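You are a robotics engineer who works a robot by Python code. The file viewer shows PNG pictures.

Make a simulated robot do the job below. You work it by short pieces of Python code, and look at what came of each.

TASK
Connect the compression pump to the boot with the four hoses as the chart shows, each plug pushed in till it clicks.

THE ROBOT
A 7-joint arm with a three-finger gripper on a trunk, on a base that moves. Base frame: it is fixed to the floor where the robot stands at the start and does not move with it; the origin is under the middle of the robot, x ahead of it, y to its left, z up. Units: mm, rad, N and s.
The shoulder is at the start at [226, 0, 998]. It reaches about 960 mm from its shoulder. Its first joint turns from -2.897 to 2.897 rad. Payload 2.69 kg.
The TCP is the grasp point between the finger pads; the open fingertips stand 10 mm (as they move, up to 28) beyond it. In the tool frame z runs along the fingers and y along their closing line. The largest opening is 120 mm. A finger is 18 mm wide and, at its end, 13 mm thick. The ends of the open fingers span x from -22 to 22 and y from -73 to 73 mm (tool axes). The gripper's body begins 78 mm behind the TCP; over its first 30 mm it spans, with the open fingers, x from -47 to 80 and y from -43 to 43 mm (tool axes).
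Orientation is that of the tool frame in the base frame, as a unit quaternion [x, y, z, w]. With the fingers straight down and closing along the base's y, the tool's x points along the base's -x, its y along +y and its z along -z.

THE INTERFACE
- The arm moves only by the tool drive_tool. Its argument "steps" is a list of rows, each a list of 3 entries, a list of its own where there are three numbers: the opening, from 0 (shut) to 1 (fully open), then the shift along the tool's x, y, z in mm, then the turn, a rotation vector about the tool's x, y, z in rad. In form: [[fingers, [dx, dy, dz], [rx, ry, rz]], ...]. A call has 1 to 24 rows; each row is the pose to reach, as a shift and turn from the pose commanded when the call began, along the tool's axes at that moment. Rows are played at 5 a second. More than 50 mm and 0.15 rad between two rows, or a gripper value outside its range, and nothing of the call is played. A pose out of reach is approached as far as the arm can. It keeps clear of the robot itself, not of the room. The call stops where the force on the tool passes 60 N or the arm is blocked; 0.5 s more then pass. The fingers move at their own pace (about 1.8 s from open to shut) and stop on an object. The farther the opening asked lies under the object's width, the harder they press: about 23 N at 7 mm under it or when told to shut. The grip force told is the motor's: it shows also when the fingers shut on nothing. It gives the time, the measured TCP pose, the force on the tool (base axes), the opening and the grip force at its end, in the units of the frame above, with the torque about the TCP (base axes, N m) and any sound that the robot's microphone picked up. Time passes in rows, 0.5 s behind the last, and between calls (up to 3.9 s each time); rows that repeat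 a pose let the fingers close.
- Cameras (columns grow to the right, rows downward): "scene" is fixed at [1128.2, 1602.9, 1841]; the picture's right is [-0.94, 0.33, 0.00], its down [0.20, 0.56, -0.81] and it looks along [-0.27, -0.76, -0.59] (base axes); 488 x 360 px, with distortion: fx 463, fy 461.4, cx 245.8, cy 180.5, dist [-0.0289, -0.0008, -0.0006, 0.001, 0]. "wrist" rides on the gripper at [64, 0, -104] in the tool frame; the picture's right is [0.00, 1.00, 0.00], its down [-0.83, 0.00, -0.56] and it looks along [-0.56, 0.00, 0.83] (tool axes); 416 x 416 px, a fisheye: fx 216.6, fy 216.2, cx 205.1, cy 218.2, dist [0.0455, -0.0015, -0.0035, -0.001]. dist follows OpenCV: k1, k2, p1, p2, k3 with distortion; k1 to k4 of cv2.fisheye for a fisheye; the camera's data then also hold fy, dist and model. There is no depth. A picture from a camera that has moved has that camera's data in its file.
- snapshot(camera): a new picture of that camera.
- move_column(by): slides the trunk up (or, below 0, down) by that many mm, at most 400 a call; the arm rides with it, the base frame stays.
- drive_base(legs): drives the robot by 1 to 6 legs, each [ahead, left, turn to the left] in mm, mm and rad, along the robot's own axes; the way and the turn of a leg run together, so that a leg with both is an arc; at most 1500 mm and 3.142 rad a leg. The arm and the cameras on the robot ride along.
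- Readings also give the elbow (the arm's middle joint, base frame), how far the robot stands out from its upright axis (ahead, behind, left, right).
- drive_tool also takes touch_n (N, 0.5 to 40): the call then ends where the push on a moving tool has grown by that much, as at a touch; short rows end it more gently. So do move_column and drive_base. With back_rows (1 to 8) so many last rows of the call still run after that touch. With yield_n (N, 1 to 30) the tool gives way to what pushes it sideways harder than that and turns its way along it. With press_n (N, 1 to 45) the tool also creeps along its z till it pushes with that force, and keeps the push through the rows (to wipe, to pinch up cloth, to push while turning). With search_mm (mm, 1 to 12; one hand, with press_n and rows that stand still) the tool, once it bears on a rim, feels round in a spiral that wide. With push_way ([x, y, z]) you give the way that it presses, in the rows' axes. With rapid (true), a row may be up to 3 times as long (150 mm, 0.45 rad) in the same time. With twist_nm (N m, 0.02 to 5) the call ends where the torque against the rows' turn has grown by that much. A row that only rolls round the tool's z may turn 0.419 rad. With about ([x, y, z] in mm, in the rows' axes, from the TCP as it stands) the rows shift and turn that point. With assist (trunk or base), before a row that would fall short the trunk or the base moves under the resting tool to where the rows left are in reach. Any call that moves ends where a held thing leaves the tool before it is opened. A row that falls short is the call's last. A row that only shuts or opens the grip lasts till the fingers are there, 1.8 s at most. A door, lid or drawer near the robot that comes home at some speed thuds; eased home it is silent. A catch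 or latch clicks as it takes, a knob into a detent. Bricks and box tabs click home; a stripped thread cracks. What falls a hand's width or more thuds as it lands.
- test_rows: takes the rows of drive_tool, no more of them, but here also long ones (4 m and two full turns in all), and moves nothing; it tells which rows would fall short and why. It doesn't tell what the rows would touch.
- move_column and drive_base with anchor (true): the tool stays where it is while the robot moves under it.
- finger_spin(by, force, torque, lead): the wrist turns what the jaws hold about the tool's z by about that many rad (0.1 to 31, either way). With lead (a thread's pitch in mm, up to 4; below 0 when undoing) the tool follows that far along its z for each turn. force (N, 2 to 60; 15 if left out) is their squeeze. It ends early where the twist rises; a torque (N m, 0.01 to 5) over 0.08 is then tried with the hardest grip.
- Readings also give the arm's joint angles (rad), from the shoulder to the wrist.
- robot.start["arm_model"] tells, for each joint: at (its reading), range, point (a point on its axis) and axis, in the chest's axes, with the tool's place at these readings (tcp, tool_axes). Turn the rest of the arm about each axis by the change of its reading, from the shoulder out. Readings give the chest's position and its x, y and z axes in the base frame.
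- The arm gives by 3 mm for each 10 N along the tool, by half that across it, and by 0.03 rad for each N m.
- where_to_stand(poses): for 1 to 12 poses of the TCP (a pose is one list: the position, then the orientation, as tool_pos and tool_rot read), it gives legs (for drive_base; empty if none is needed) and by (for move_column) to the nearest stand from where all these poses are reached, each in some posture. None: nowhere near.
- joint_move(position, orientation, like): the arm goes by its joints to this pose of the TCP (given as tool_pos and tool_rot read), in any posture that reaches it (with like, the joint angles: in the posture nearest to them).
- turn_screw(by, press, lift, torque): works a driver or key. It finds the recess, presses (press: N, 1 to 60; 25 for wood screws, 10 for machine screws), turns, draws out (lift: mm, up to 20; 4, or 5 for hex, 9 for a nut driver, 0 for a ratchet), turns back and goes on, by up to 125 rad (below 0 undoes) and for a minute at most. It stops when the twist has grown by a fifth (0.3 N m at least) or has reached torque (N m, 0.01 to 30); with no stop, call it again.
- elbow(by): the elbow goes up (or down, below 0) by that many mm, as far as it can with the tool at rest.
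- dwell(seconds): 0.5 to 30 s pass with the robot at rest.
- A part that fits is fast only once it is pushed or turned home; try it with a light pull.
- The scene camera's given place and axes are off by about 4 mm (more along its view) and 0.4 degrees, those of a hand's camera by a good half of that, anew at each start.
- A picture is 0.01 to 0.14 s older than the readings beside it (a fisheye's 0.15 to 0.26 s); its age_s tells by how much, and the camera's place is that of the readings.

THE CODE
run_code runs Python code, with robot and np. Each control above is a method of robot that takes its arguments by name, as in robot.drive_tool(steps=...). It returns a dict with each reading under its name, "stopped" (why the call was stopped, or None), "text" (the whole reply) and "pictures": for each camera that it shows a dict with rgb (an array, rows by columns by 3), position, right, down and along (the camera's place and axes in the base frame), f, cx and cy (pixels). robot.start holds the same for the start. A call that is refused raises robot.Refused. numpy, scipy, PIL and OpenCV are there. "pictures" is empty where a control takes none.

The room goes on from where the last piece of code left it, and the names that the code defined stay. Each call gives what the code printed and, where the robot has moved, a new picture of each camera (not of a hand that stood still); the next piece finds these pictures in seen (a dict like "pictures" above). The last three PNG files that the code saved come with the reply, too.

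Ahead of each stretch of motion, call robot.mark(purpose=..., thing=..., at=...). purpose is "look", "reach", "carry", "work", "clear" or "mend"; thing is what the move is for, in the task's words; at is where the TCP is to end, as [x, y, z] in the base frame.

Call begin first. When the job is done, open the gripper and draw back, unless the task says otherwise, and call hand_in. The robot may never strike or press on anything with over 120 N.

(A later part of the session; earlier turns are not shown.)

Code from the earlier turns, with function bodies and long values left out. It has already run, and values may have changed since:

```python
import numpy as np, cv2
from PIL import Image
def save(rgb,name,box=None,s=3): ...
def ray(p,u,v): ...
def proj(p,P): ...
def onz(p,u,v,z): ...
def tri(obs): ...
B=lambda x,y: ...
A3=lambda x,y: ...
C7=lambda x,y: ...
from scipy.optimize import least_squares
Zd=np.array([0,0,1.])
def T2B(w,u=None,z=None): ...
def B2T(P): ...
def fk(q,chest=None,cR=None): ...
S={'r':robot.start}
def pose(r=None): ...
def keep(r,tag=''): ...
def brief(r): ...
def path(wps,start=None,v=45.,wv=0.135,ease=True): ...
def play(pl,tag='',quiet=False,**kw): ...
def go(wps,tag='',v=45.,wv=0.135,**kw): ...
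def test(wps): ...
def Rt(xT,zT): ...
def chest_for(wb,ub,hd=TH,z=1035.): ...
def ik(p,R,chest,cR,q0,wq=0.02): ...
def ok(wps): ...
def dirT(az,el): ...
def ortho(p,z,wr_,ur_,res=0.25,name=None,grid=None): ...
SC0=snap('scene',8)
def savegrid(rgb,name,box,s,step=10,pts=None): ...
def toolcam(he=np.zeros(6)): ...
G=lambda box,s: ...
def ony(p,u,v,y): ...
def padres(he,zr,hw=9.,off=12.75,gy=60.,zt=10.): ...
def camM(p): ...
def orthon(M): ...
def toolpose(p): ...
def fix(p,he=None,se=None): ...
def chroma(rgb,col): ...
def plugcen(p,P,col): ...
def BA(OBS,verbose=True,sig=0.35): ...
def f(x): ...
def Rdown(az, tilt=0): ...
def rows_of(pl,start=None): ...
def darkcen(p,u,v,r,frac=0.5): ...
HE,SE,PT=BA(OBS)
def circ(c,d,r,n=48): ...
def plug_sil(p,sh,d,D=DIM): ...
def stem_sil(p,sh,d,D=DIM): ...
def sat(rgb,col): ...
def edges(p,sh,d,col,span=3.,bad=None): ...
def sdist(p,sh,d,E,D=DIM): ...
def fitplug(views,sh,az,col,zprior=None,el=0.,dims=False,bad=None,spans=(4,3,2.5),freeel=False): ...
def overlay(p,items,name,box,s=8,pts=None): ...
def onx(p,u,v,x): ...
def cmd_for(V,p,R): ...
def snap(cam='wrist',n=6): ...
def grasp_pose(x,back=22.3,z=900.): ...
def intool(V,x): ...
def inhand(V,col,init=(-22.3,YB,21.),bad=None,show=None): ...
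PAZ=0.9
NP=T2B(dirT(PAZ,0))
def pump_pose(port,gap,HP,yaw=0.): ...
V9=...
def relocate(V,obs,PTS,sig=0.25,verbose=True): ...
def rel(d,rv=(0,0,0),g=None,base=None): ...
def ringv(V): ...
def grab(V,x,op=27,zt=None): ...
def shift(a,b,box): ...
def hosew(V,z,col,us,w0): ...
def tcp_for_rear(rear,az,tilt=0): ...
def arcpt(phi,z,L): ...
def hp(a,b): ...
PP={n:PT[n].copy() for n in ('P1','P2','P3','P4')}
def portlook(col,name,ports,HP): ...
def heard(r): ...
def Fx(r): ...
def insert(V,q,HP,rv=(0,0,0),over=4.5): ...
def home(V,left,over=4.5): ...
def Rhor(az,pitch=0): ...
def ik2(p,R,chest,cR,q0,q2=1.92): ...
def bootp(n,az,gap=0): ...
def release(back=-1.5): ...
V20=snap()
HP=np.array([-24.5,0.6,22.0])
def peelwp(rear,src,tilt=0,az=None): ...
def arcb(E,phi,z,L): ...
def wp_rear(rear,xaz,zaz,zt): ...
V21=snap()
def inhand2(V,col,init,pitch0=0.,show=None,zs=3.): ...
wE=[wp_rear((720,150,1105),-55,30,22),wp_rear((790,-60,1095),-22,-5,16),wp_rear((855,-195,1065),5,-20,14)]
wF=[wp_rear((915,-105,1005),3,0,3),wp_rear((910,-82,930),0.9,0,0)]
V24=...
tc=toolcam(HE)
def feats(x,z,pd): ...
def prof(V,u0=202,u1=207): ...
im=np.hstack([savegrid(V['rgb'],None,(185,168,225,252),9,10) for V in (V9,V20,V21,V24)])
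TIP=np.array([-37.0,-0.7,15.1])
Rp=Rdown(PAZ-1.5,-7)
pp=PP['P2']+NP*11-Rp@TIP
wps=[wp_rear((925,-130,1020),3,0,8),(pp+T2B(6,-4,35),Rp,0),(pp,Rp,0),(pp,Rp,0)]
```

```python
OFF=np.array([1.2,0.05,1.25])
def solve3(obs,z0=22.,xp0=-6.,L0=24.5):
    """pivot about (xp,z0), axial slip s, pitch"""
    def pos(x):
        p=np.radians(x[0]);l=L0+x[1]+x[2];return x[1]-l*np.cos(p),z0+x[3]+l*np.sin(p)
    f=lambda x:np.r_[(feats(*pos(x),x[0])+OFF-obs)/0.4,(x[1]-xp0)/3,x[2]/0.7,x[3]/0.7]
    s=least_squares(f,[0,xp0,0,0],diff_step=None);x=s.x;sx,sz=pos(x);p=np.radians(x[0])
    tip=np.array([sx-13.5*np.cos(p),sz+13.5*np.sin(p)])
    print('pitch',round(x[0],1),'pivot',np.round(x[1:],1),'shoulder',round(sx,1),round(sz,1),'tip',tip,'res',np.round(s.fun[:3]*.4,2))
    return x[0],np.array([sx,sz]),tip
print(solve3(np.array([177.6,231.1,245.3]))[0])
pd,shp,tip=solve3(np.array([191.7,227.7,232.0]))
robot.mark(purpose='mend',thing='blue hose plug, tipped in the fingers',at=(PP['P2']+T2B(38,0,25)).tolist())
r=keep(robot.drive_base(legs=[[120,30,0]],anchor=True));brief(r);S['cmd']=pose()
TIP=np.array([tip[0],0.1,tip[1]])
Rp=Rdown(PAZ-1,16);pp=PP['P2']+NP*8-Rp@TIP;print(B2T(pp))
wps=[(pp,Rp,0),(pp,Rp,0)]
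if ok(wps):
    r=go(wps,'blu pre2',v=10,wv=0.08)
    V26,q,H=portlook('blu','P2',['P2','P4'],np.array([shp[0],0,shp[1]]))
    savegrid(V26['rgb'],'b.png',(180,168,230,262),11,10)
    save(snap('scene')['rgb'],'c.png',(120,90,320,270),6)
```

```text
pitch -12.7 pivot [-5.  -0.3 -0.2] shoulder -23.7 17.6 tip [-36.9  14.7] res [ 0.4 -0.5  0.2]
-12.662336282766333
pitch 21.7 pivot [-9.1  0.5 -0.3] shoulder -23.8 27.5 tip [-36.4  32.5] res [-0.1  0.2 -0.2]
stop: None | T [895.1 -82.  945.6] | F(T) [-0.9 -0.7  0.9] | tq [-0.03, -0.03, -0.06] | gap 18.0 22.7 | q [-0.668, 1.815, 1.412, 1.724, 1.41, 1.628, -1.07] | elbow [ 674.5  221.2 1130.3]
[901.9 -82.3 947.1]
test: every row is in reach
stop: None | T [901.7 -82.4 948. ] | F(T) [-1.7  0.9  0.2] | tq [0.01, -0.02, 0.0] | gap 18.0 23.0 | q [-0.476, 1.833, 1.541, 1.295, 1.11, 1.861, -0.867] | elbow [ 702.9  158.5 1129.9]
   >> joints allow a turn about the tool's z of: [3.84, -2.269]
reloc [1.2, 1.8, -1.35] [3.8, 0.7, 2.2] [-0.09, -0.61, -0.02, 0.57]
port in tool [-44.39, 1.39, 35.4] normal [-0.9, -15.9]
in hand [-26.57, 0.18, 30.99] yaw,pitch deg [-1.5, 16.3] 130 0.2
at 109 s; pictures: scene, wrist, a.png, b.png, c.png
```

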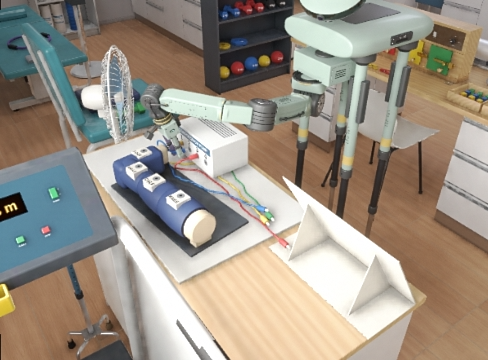

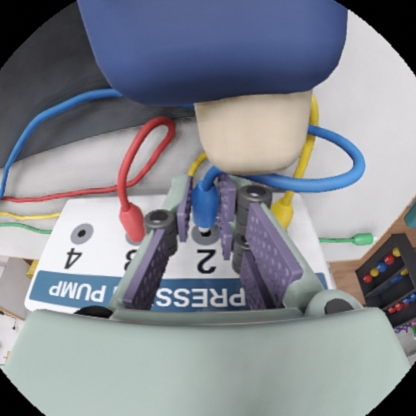

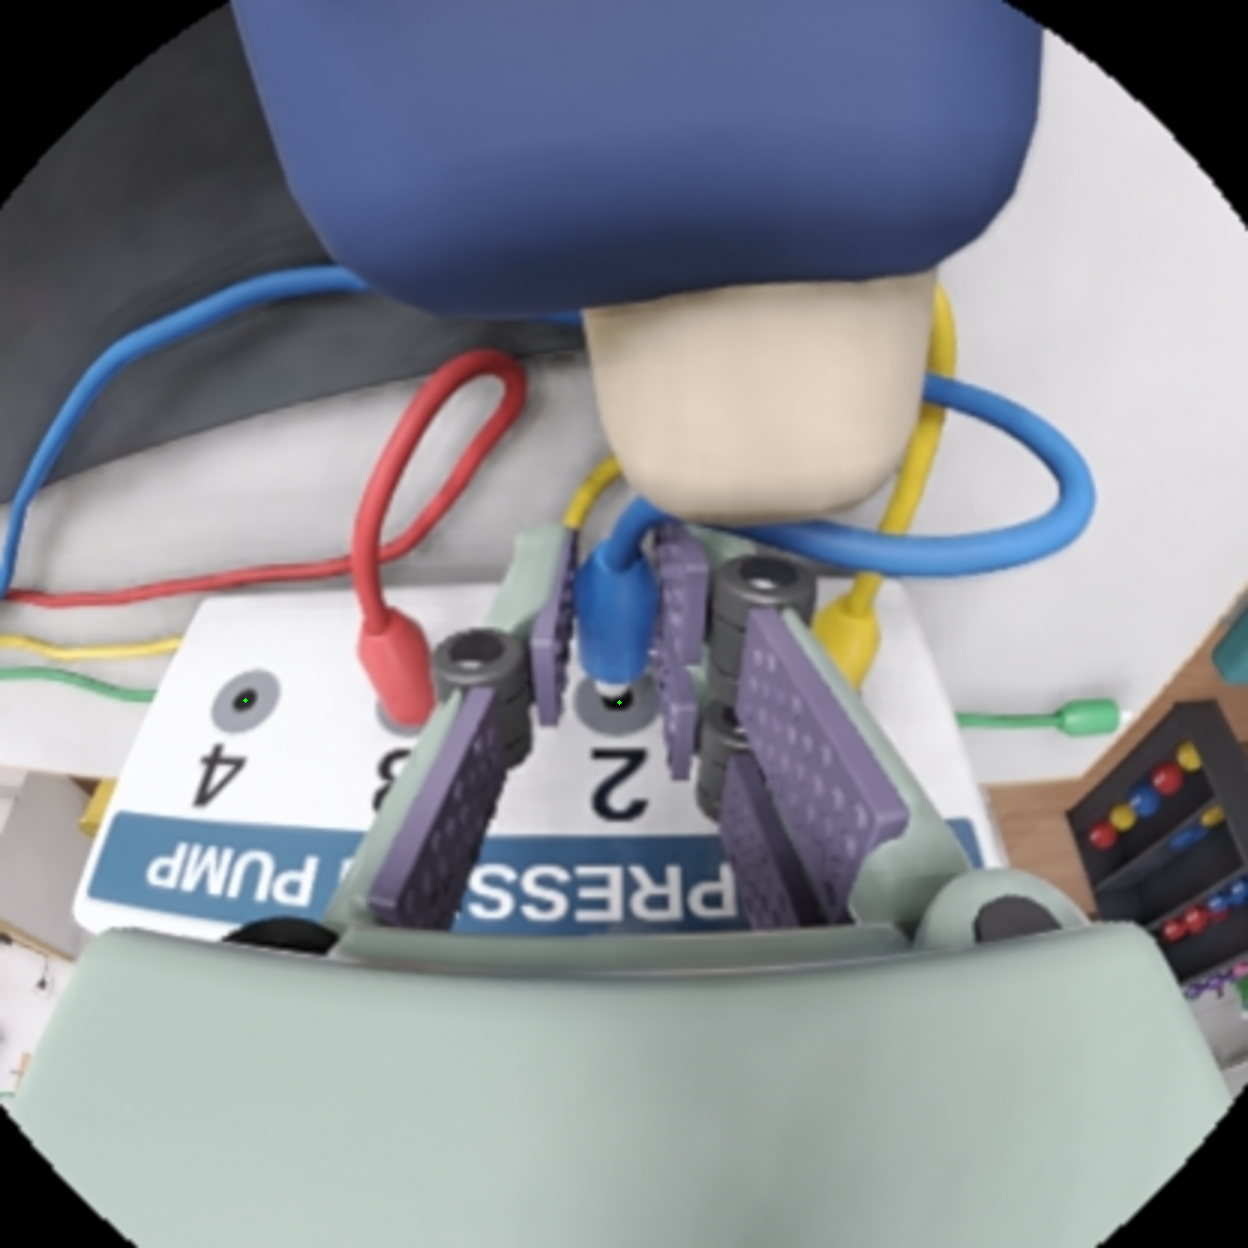

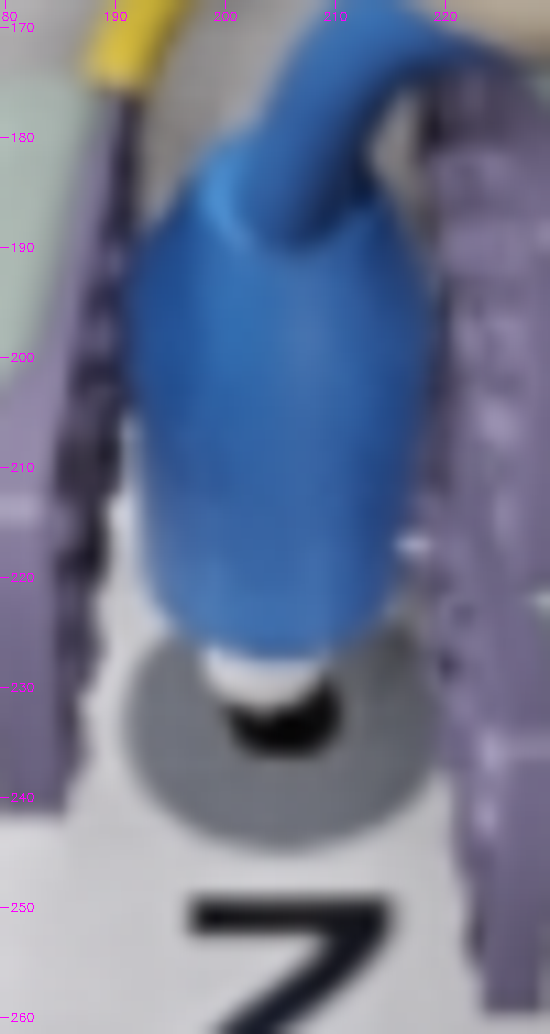

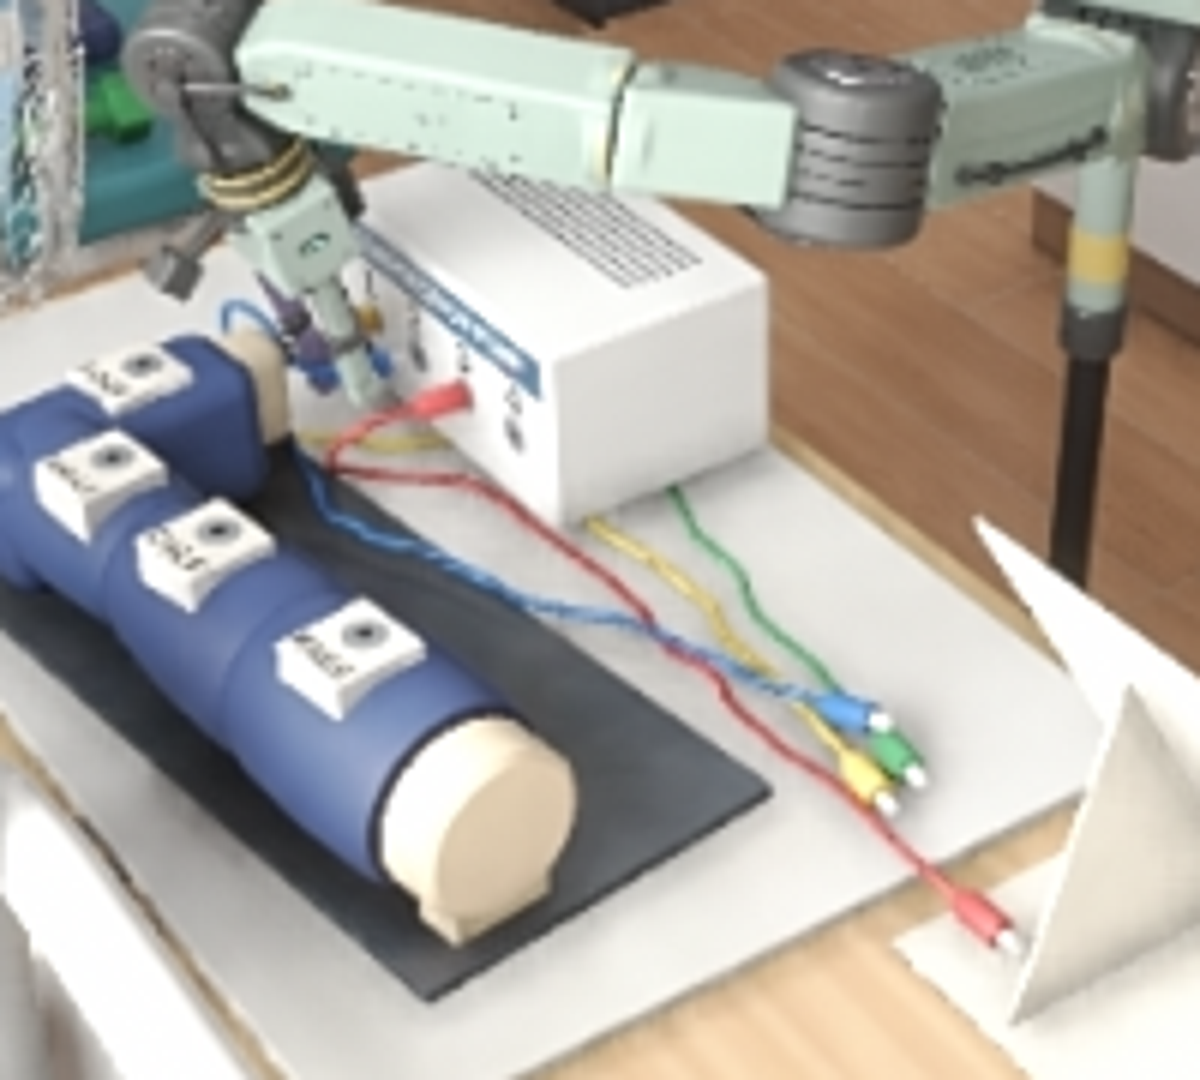

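```python
F=fix(V26);ob={'P2':(205.3,232.9),'P4':darkcen(V26,*darkcen(V26,*proj(F,PP['P4'])[0],8),6)}
t,R=relocate(V26,ob,PP);q=R.T@(PP['P2']-t);n_=R.T@NP
pd,shp,tip=solve3(np.array([191.2,227.6,232.0]))
o,d=ray(toolcam(HE),203.7,230);ty=(o+d*(tip[1]-o[2])/d[2])[1]
TIP=np.array([tip[0],ty,tip[1]]);e=q-TIP;gap=-e@n_;lat=e+gap*n_
print('port',q,'tip',TIP,'gap',gap,'lateral',lat,'n',n_*100)
```

```text
reloc [1.54, 1.21, -0.62] [2.5, 0.5, 1.0] [0.0, -0.38, -0.1, 0.35]
pitch 21.2 pivot [-8.7  0.4 -0.3] shoulder -23.8 27.6 tip [-36.4  32.5] res [-0.1  0.1 -0.2]
port [-44.5   0.8  36.2] tip [-36.4  -0.4  32.5] gap 8.846294402035175 lateral [0.4 1.1 1.3] n [ 96.   -1.7 -27.8]
at 109 s; pictures: none, as the robot has not moved
```

```python
robot.mark(purpose='work',thing='blue hose plug into pump port 2',at=(S['cmd'][0]-NP*22).tolist())
lat=np.array([0.2,1.0,0.7]);c0=S['cmd'];t0=toolpose(V26)[0]
pl=[rel(lat*min(1,(i+1)/2)-n_*s_) for i,s_ in enumerate((2,4,6,8,9.5,11,12.5,14))]
r=play(pl,'blu feed',touch_n=7)
V27=snap();print(B2T(toolpose(V27)[0]-t0));savegrid(V27['rgb'],'b.png',(170,158,240,262),10,10)
```

```text
stop: None | T [891.7 -83.4 946.1] | F(T) [ 3.5  0.2 -1.7] | tq [-0.01, -0.23, -0.02] | gap 18.0 22.9 | q [-0.508, 1.834, 1.531, 1.367, 1.103, 1.838, -0.908] | elbow [ 699.7  168.4 1130.1]
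   >> joints allow a turn about the tool's z of: [3.84, -2.269]
[-12.3  -1.   -3. ]
at 111 s; pictures: scene, wrist, b.png
```

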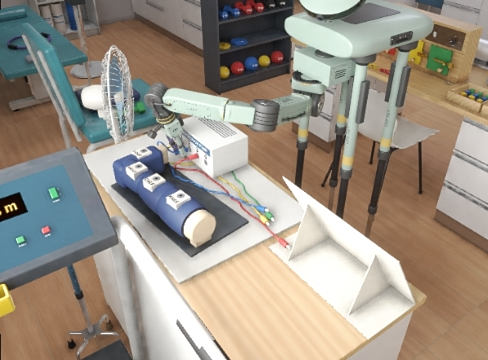

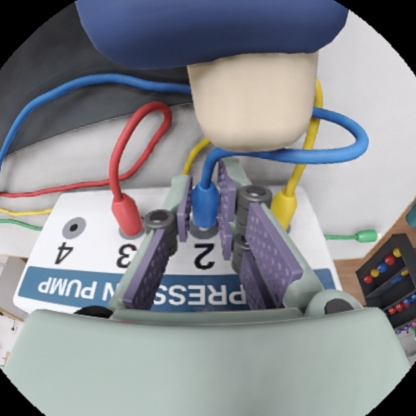

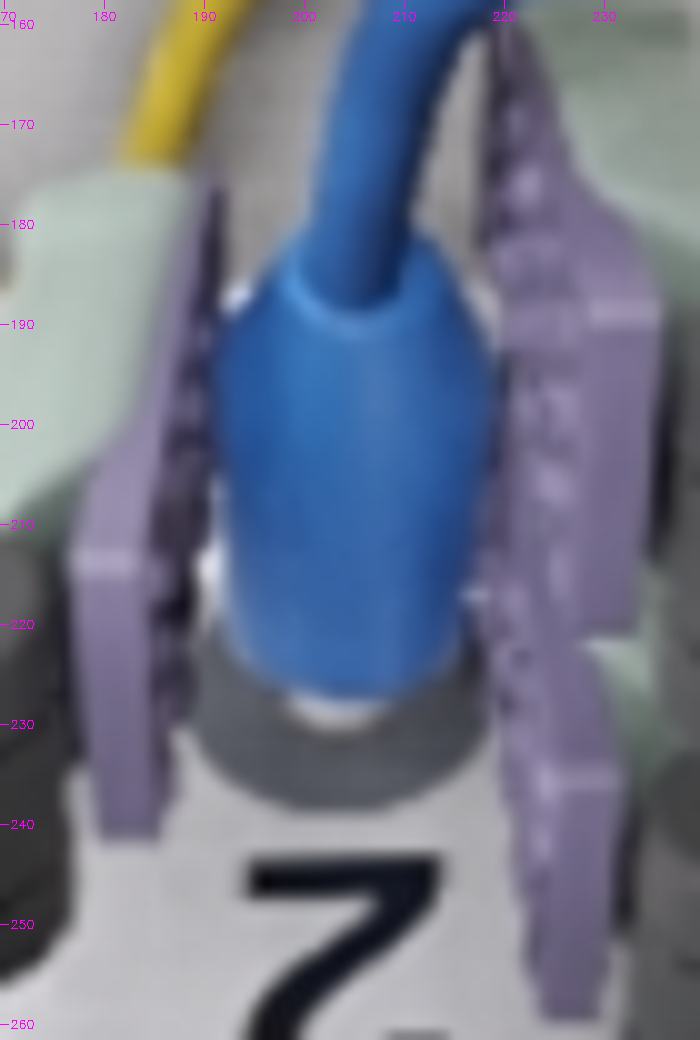

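```python
def homeW(V,left,n,over=4.5,lat=np.zeros(3),box=(140,150,280,290)):
    """push along -n (base frame)"""
    p,R=S['cmd'];t0=toolpose(V)[0];k=int(np.ceil((left+over)/2.0))
    r=play([(p-n*x+lat*min(1,(i+1)/3),R,0) for i,x in enumerate(np.linspace(0,left+over,k+1)[1:])],'home',touch_n=25)
    Vb=snap(n=3);Fn=float(np.array(r['contact_force'])@n);print('moved',B2T(toolpose(Vb)[0]-t0),'Fn',round(Fn,1))
    save(Vb['rgb'],'b.png',box,8)
    if not any('snap' in h or 'click' in h for h in heard(r)): return False
    back=(0 if r['stopped'] else max(Fn,0)/2.6)+2.5;p,R=S['cmd']
    r=play([(p+n*back/2,R,0)]+[(p+n*back,R,0)]*3,'pull')
    Vb=snap(n=3);print('pulled',B2T(toolpose(Vb)[0]-t0))
    save(Vb['rgb'],'c.png',box,8)
    return True
print(homeW(V27,9.5,NP,lat=-Zd*1.2))
```

```text
stop: None | T [878.6 -83.7 949.1] | F(T) [12.9 -5.1  5.9] | tq [-0.08, -0.06, 0.21] | gap 18.0 22.8 | q [-0.536, 1.84, 1.515, 1.419, 1.086, 1.824, -0.944] | elbow [ 694.   178.1 1132.8]
   >> joints allow a turn about the tool's z of: [4.014, -2.269]
moved [-10.6  -1.8   3.2] Fn 12.8
False
at 113 s; pictures: scene, wrist, b.png
```

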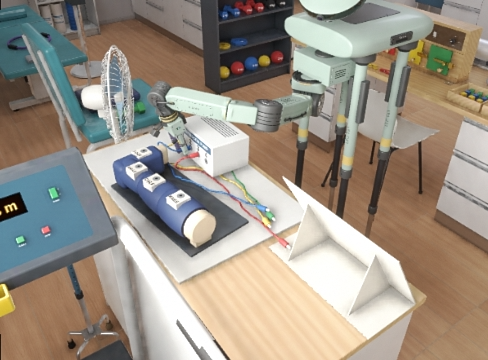

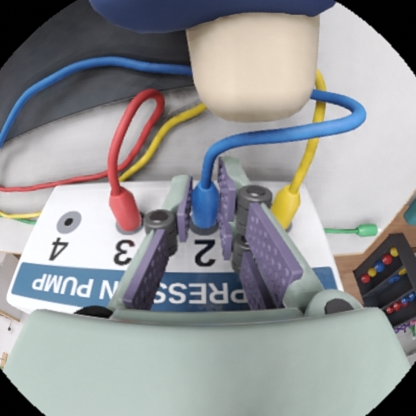

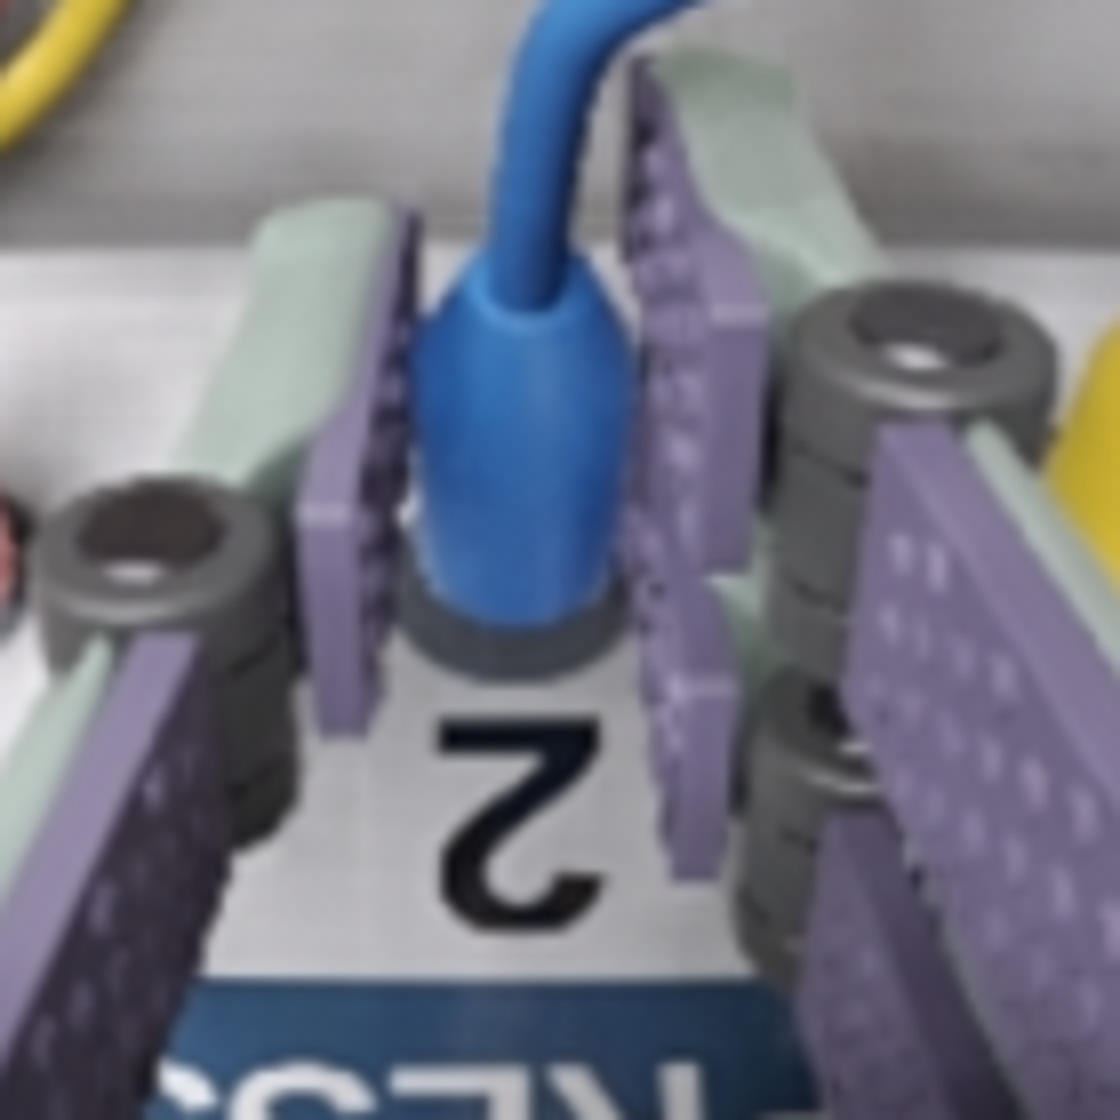

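```python
SC4=snap('scene',10)
for n,b in [('slots',(200,115,240,140)),('right edge',(235,128,254,165)),('banner R',(196,140,212,155)),('port4',(200,155,212,168)),('boot',(160,185,220,245)),('board',(165,265,200,290))]:
    print(n,shift(SC0,SC4,b))
save(SC4['rgb'],'a.png',(150,100,310,240),8)
V28=snap();save(V28['rgb'],'b.png',None,3)
```

```text
slots [0.085, 0.544, 0.738, 69.572]
right edge [0.135, -0.571, 0.981, 1.753]
banner R [0.912, -1.799, 0.877, 32.797]
port4 [0.091, -1.949, 0.733, 67.948]
boot [0.0, -0.004, 0.985, 2.904]
board [-0.0, 0.004, 0.997, 0.658]
at 113 s; pictures: a.png, b.png
```

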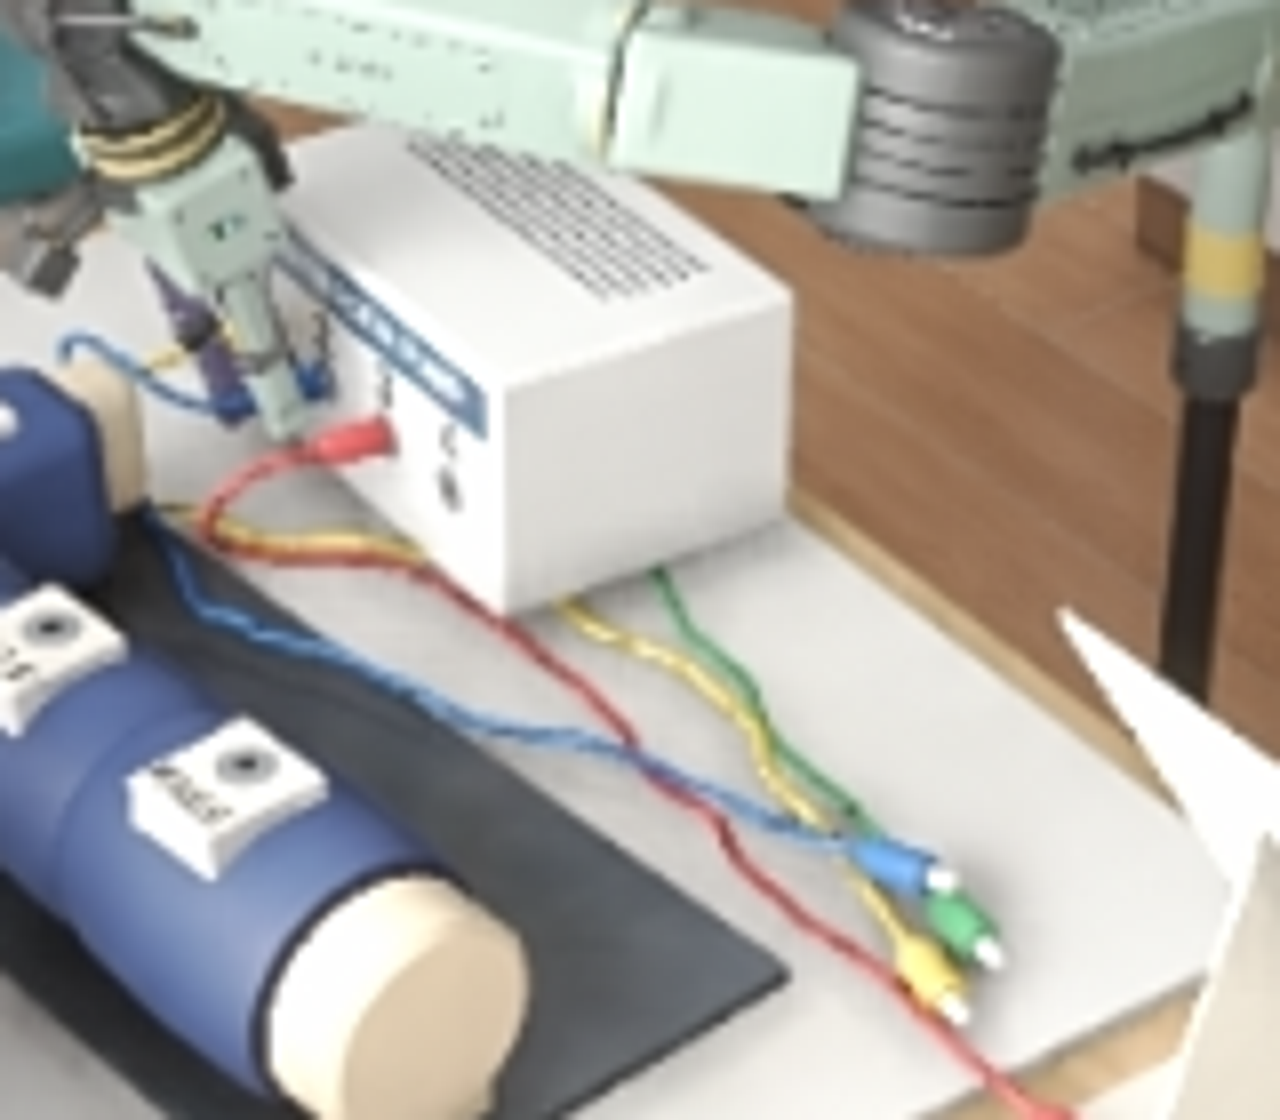

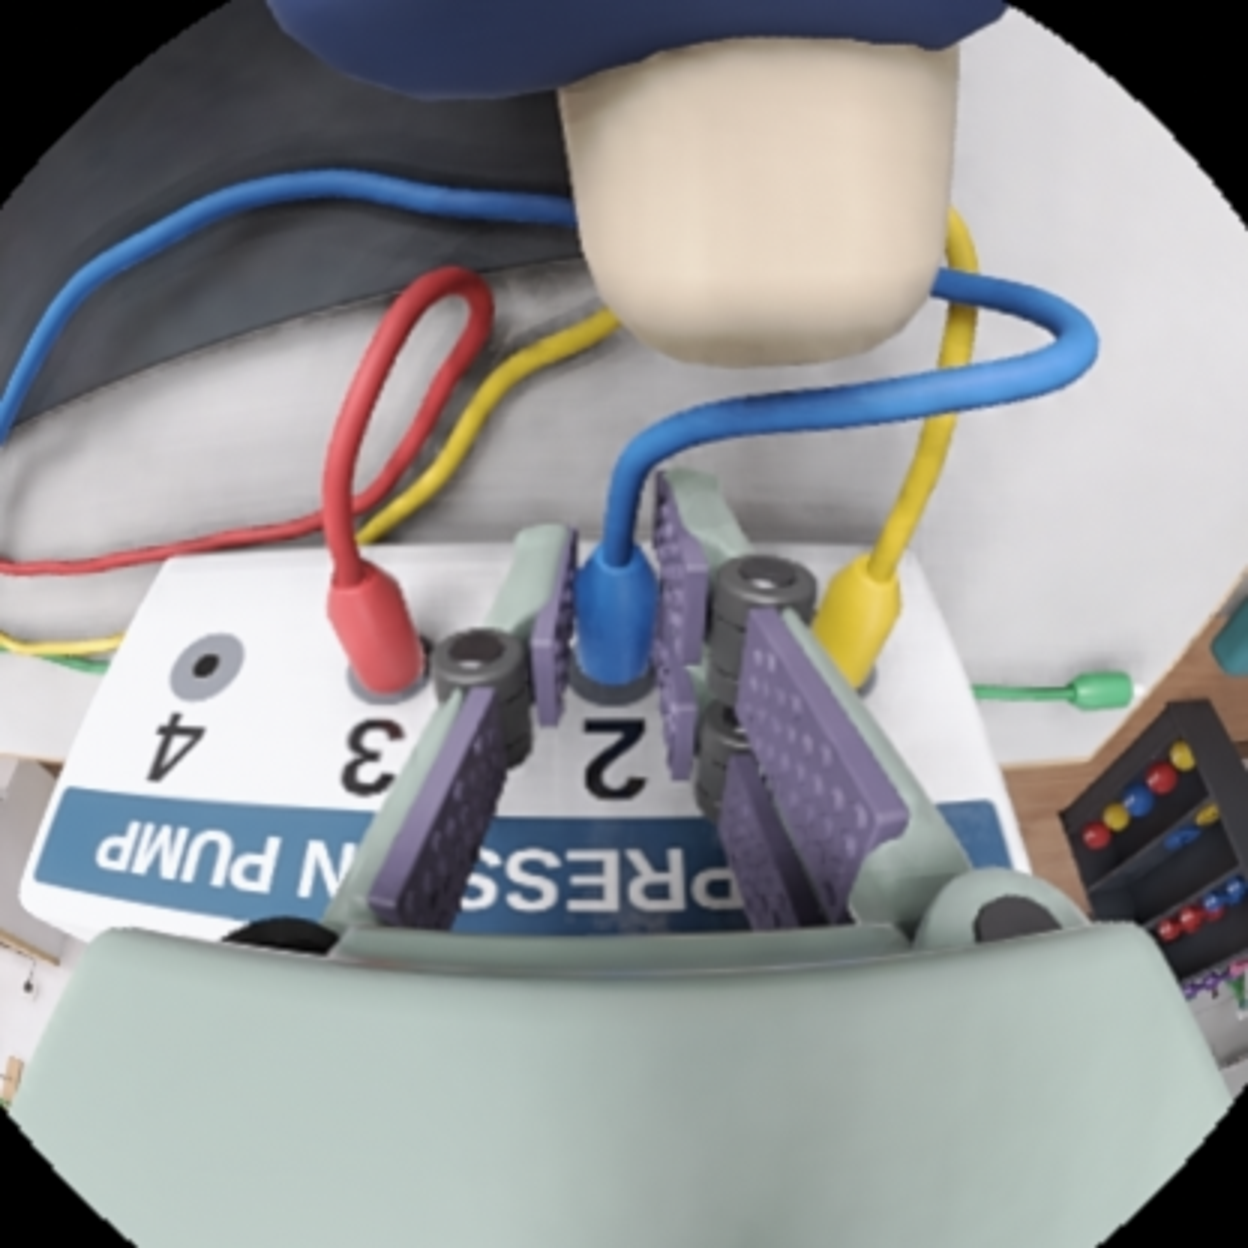

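```python
nT=T2B(dirT(PAZ,4.5));p,R=S['cmd'];t0=toolpose(V28)[0]
lat=T2B(0,-1.3,2.6)
r=play([(p+lat*.6,R,0),(p+lat,R,0)]+[(p+lat-nT*x,R,0) for x in (1.5,3,4.5,6)],'home',touch_n=9)
V29=snap();print(B2T(toolpose(V29)[0]-t0));save(V29['rgb'],'b.png',(140,150,280,290),8)
SC5=snap('scene',10)
for n,b in [('right edge',(235,128,254,165)),('banner R',(196,140,212,155)),('port4',(200,155,212,168))]: print(n,shift(SC4,SC5,b))
```

```text
stop: None | T [872.3 -85.4 949.2] | F(T) [10.3 -2.3  4.2] | tq [-0.05, -0.15, 0.07] | gap 18.0 23.3 | q [-0.543, 1.843, 1.51, 1.443, 1.08, 1.822, -0.96] | elbow [ 694.8  179.1 1133. ]
   >> joints allow a turn about the tool's z of: [4.014, -2.094]
   >> heard: snap
[-6.7  0.3  1. ]
right edge [0.037, -0.047, 0.996, 0.0]
banner R [0.033, -0.457, 0.983, 3.969]
port4 [0.0, -0.304, 1.001, -0.404]
at 115 s; pictures: scene, wrist, b.png
```

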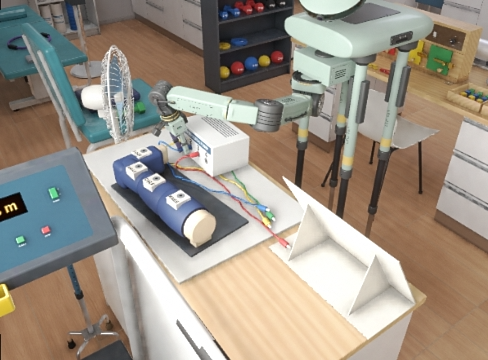

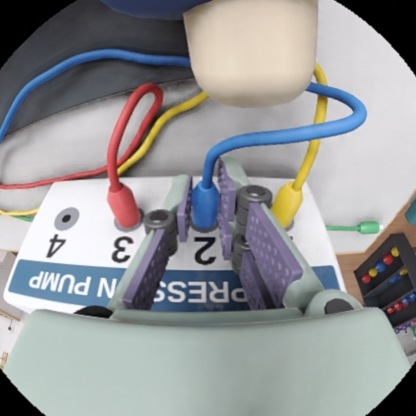

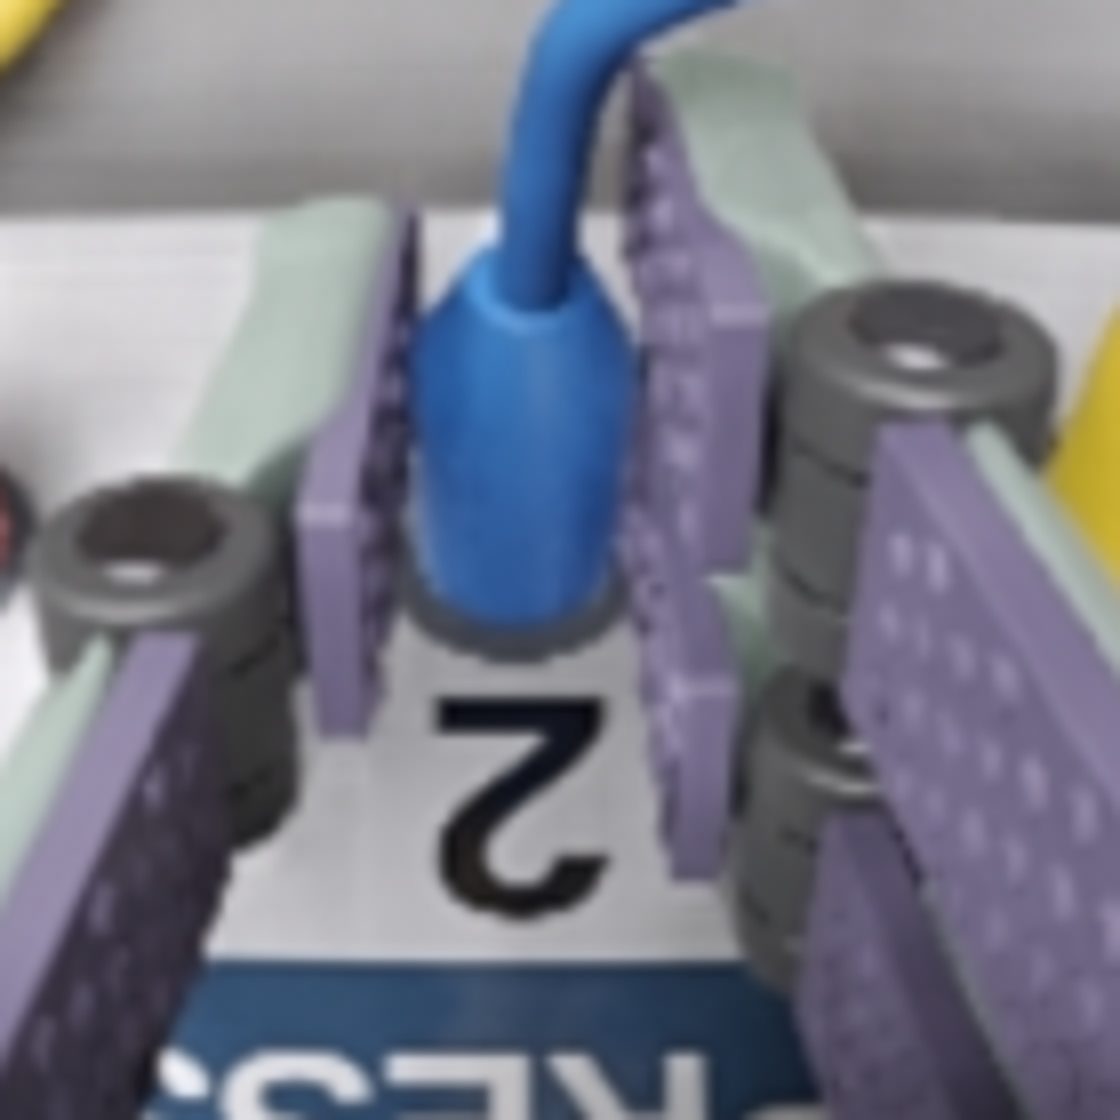

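```python
p,R=S['cmd'];d=T2B(7.5,-0.5,-4.5)
r=play([(p+d*f,R,0) for f in (.25,.5,.75,1,1,1)],'ease')
SC6=snap('scene',6)
for n,b in [('right edge',(235,128,254,165)),('banner R',(196,140,212,155)),('port4',(200,155,212,168))]: print(n,shift(SC0,SC6,b))
```

```text
stop: None | T [876.  -86.1 944.3] | F(T) [ 1.5 -2.2  2.8] | tq [-0.03, 0.1, 0.08] | gap 18.0 22.3 | q [-0.531, 1.833, 1.522, 1.421, 1.084, 1.827, -0.946] | elbow [ 695.   178.8 1132.5]
   >> mean force: [2.22, -1.2, 3.42]
   >> joints allow a turn about the tool's z of: [4.014, -2.269]
right edge [0.131, 0.03, 0.975, 2.433]
banner R [0.059, -0.505, 0.913, 23.035]
port4 [-0.098, -0.316, 0.909, 23.75]
at 116 s; pictures: scene, wrist
```

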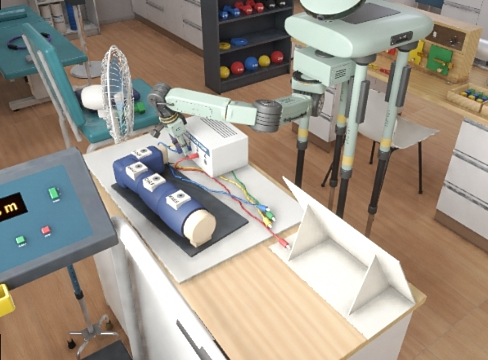

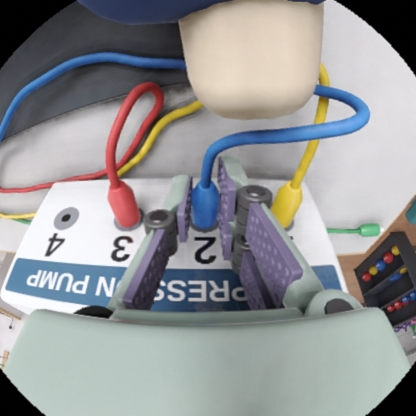

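```python
p,R=S['cmd'];d=T2B(3.6,0,0.5)
r=play([(p+d*f,R,0) for f in (.5,1,1,1)],'pull')
Vb=snap(n=3);save(Vb['rgb'],'b.png',(140,150,280,290),8)
SC6=snap('scene',6)
for n,b in [('right edge',(235,128,254,165)),('banner R',(196,140,212,155)),('port4',(200,155,212,168))]: print(n,shift(SC0,SC6,b))
save(SC6['rgb'],'a.png',(150,100,310,260),8)
```

```text
stop: None | T [876.3 -86.3 944.3] | F(T) [-6.6 -1.2  1.8] | tq [-0.09, 0.13, 0.03] | gap 18.0 23.4 | q [-0.525, 1.833, 1.524, 1.414, 1.084, 1.831, -0.939] | elbow [ 695.5  176.1 1127.4]
   >> mean force: [-6.65, -1.99, 1.29]
   >> joints allow a turn about the tool's z of: [4.014, -2.269]
right edge [0.133, 0.036, 0.983, 1.382]
banner R [-0.214, -0.903, 0.891, 28.34]
port4 [-0.002, -0.213, 0.885, 29.871]
at 117 s; pictures: scene, wrist, b.png, a.png
```

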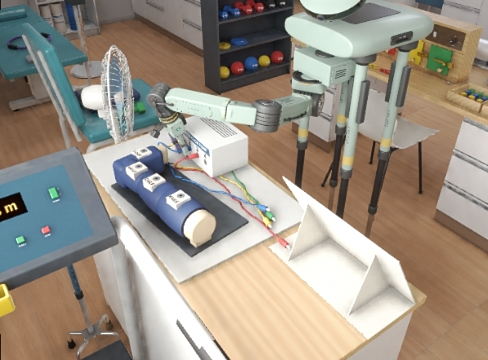

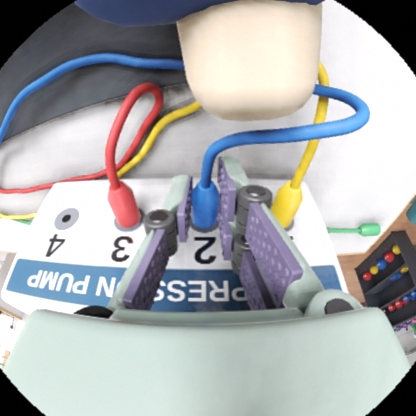

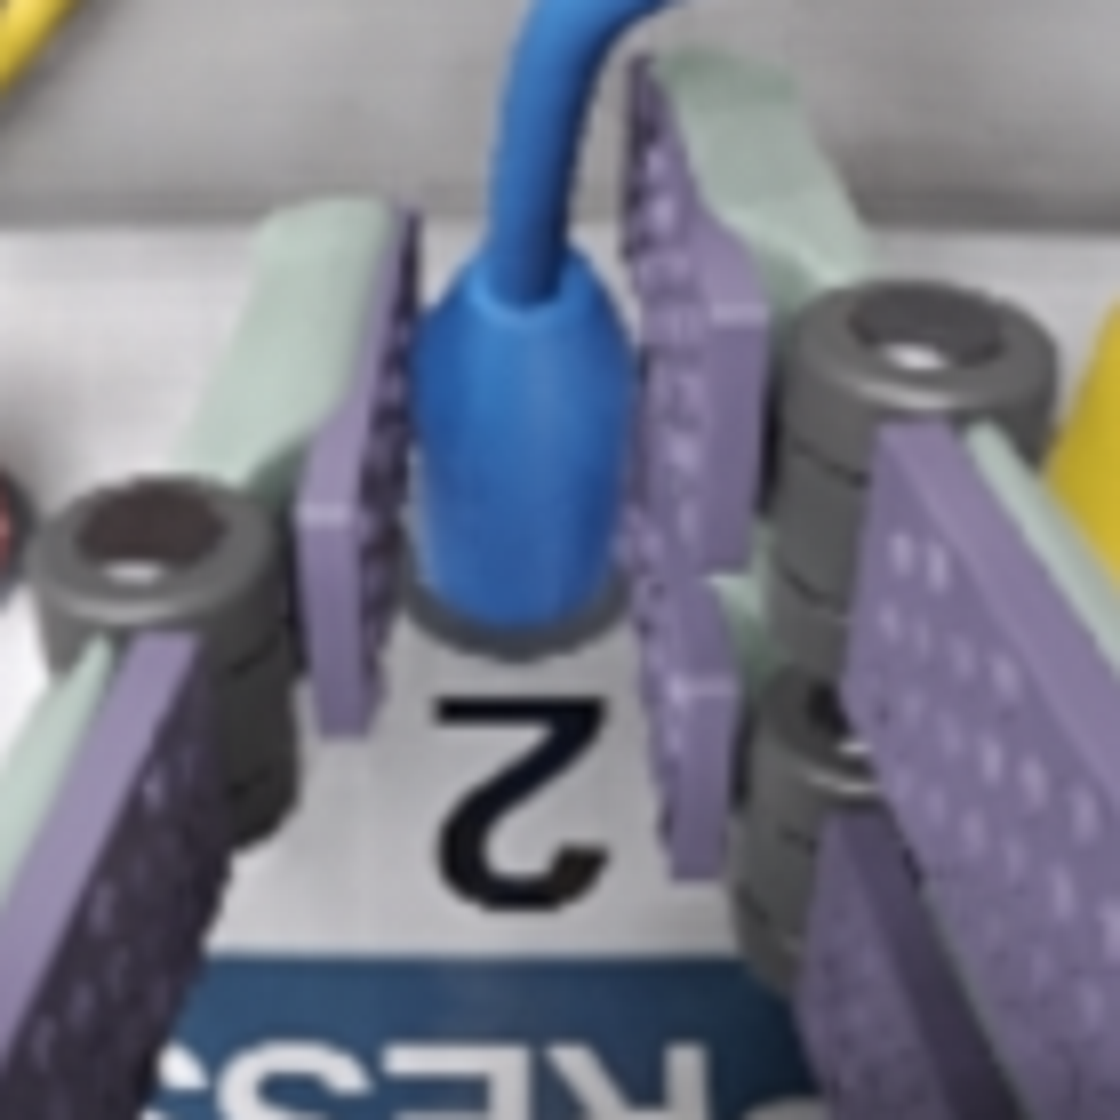

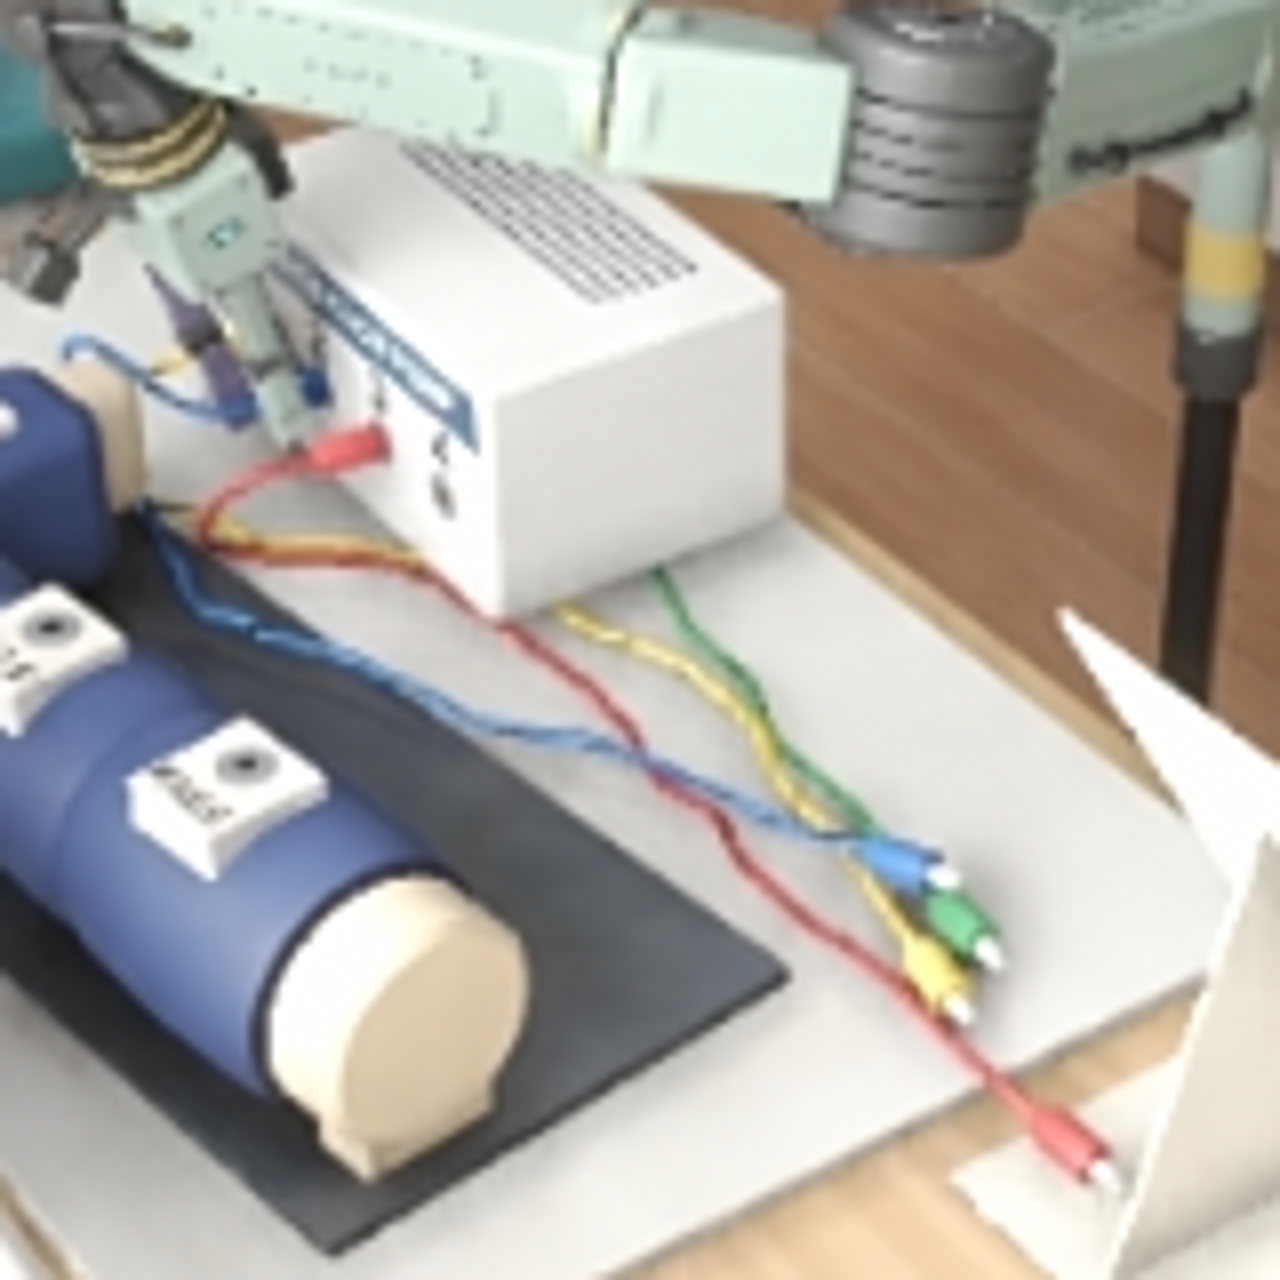

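```python
Fs=fix(SC6);g8=G((150,100),8)
sh=B2T(onz(Fs,*g8(925,872),881));rr=B2T(onz(Fs,*g8(858,850),881));az=np.degrees(np.arctan2(sh[1]-rr[1],sh[0]-rr[0]));print(sh,rr,az)
robot.mark(purpose='clear',thing='blue hose plug in port 2',at=(S['cmd'][0]+T2B(8,0,60)).tolist())
release(-2);g=32/120;p,R=S['cmd']
xaz=az-180;hov=T2B(sh)+T2B(dirT(xaz,0))*22;hov[2]=948
wps=[(p+T2B(6,0,45),Rdown(0,10),g),(T2B(895,-30,1040),Rdown(-10),g),(T2B(870,170,1030),Rdown(-45),g),(hov,Rdown(xaz),g),(hov,Rdown(xaz),g)]
if ok(wps):
    robot.mark(purpose='reach',thing='blue hose, plug for the boot',at=(hov-Zd*45).tolist())
    r=go(wps,'blu+ above')
    V30=snap();save(V30['rgb'],'a.png',None,3)
    x,ne,rms=fitplug([fix(V30)],T2B(sh),az,'blu',zprior=881,spans=(7,5,3,2.5));print(x,ne,rms,intool(V30,x))
    overlay(V30,[plug_sil(fix(V30),T2B(x[:3]),T2B(dirT(x[3],x[4])))[0]],'b.png',(140,110,280,250),8)
    save(snap('scene')['rgb'],'c.png',(120,90,320,270),6)
```

```text
[797.2 319.4 881. ] [811.1 292.1 881. ] 116.98733933066124
test: every row is in reach
stop: None | T [808.9 301.7 947.6] | F(T) [-0.6 -0.2 -0.9] | tq [0.0, -0.02, -0.01] | gap 32.8 0.0 | q [-1.426, 1.763, 1.363, 1.689, 1.346, 1.756, 0.798] | elbow [ 462.   372.1 1112.6]
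   >> joints allow a turn about the tool's z of: [2.094, -2.618]
[799.6 336.4 881.  106.7   0.    9.3  25.    9.5] [115] 0.2127454091931562 (array([-34.8, -10.5,  66.7]), array([-1. , -0.2, -0. ]))
at 121 s; pictures: scene, wrist, a.png, b.png, c.png
```

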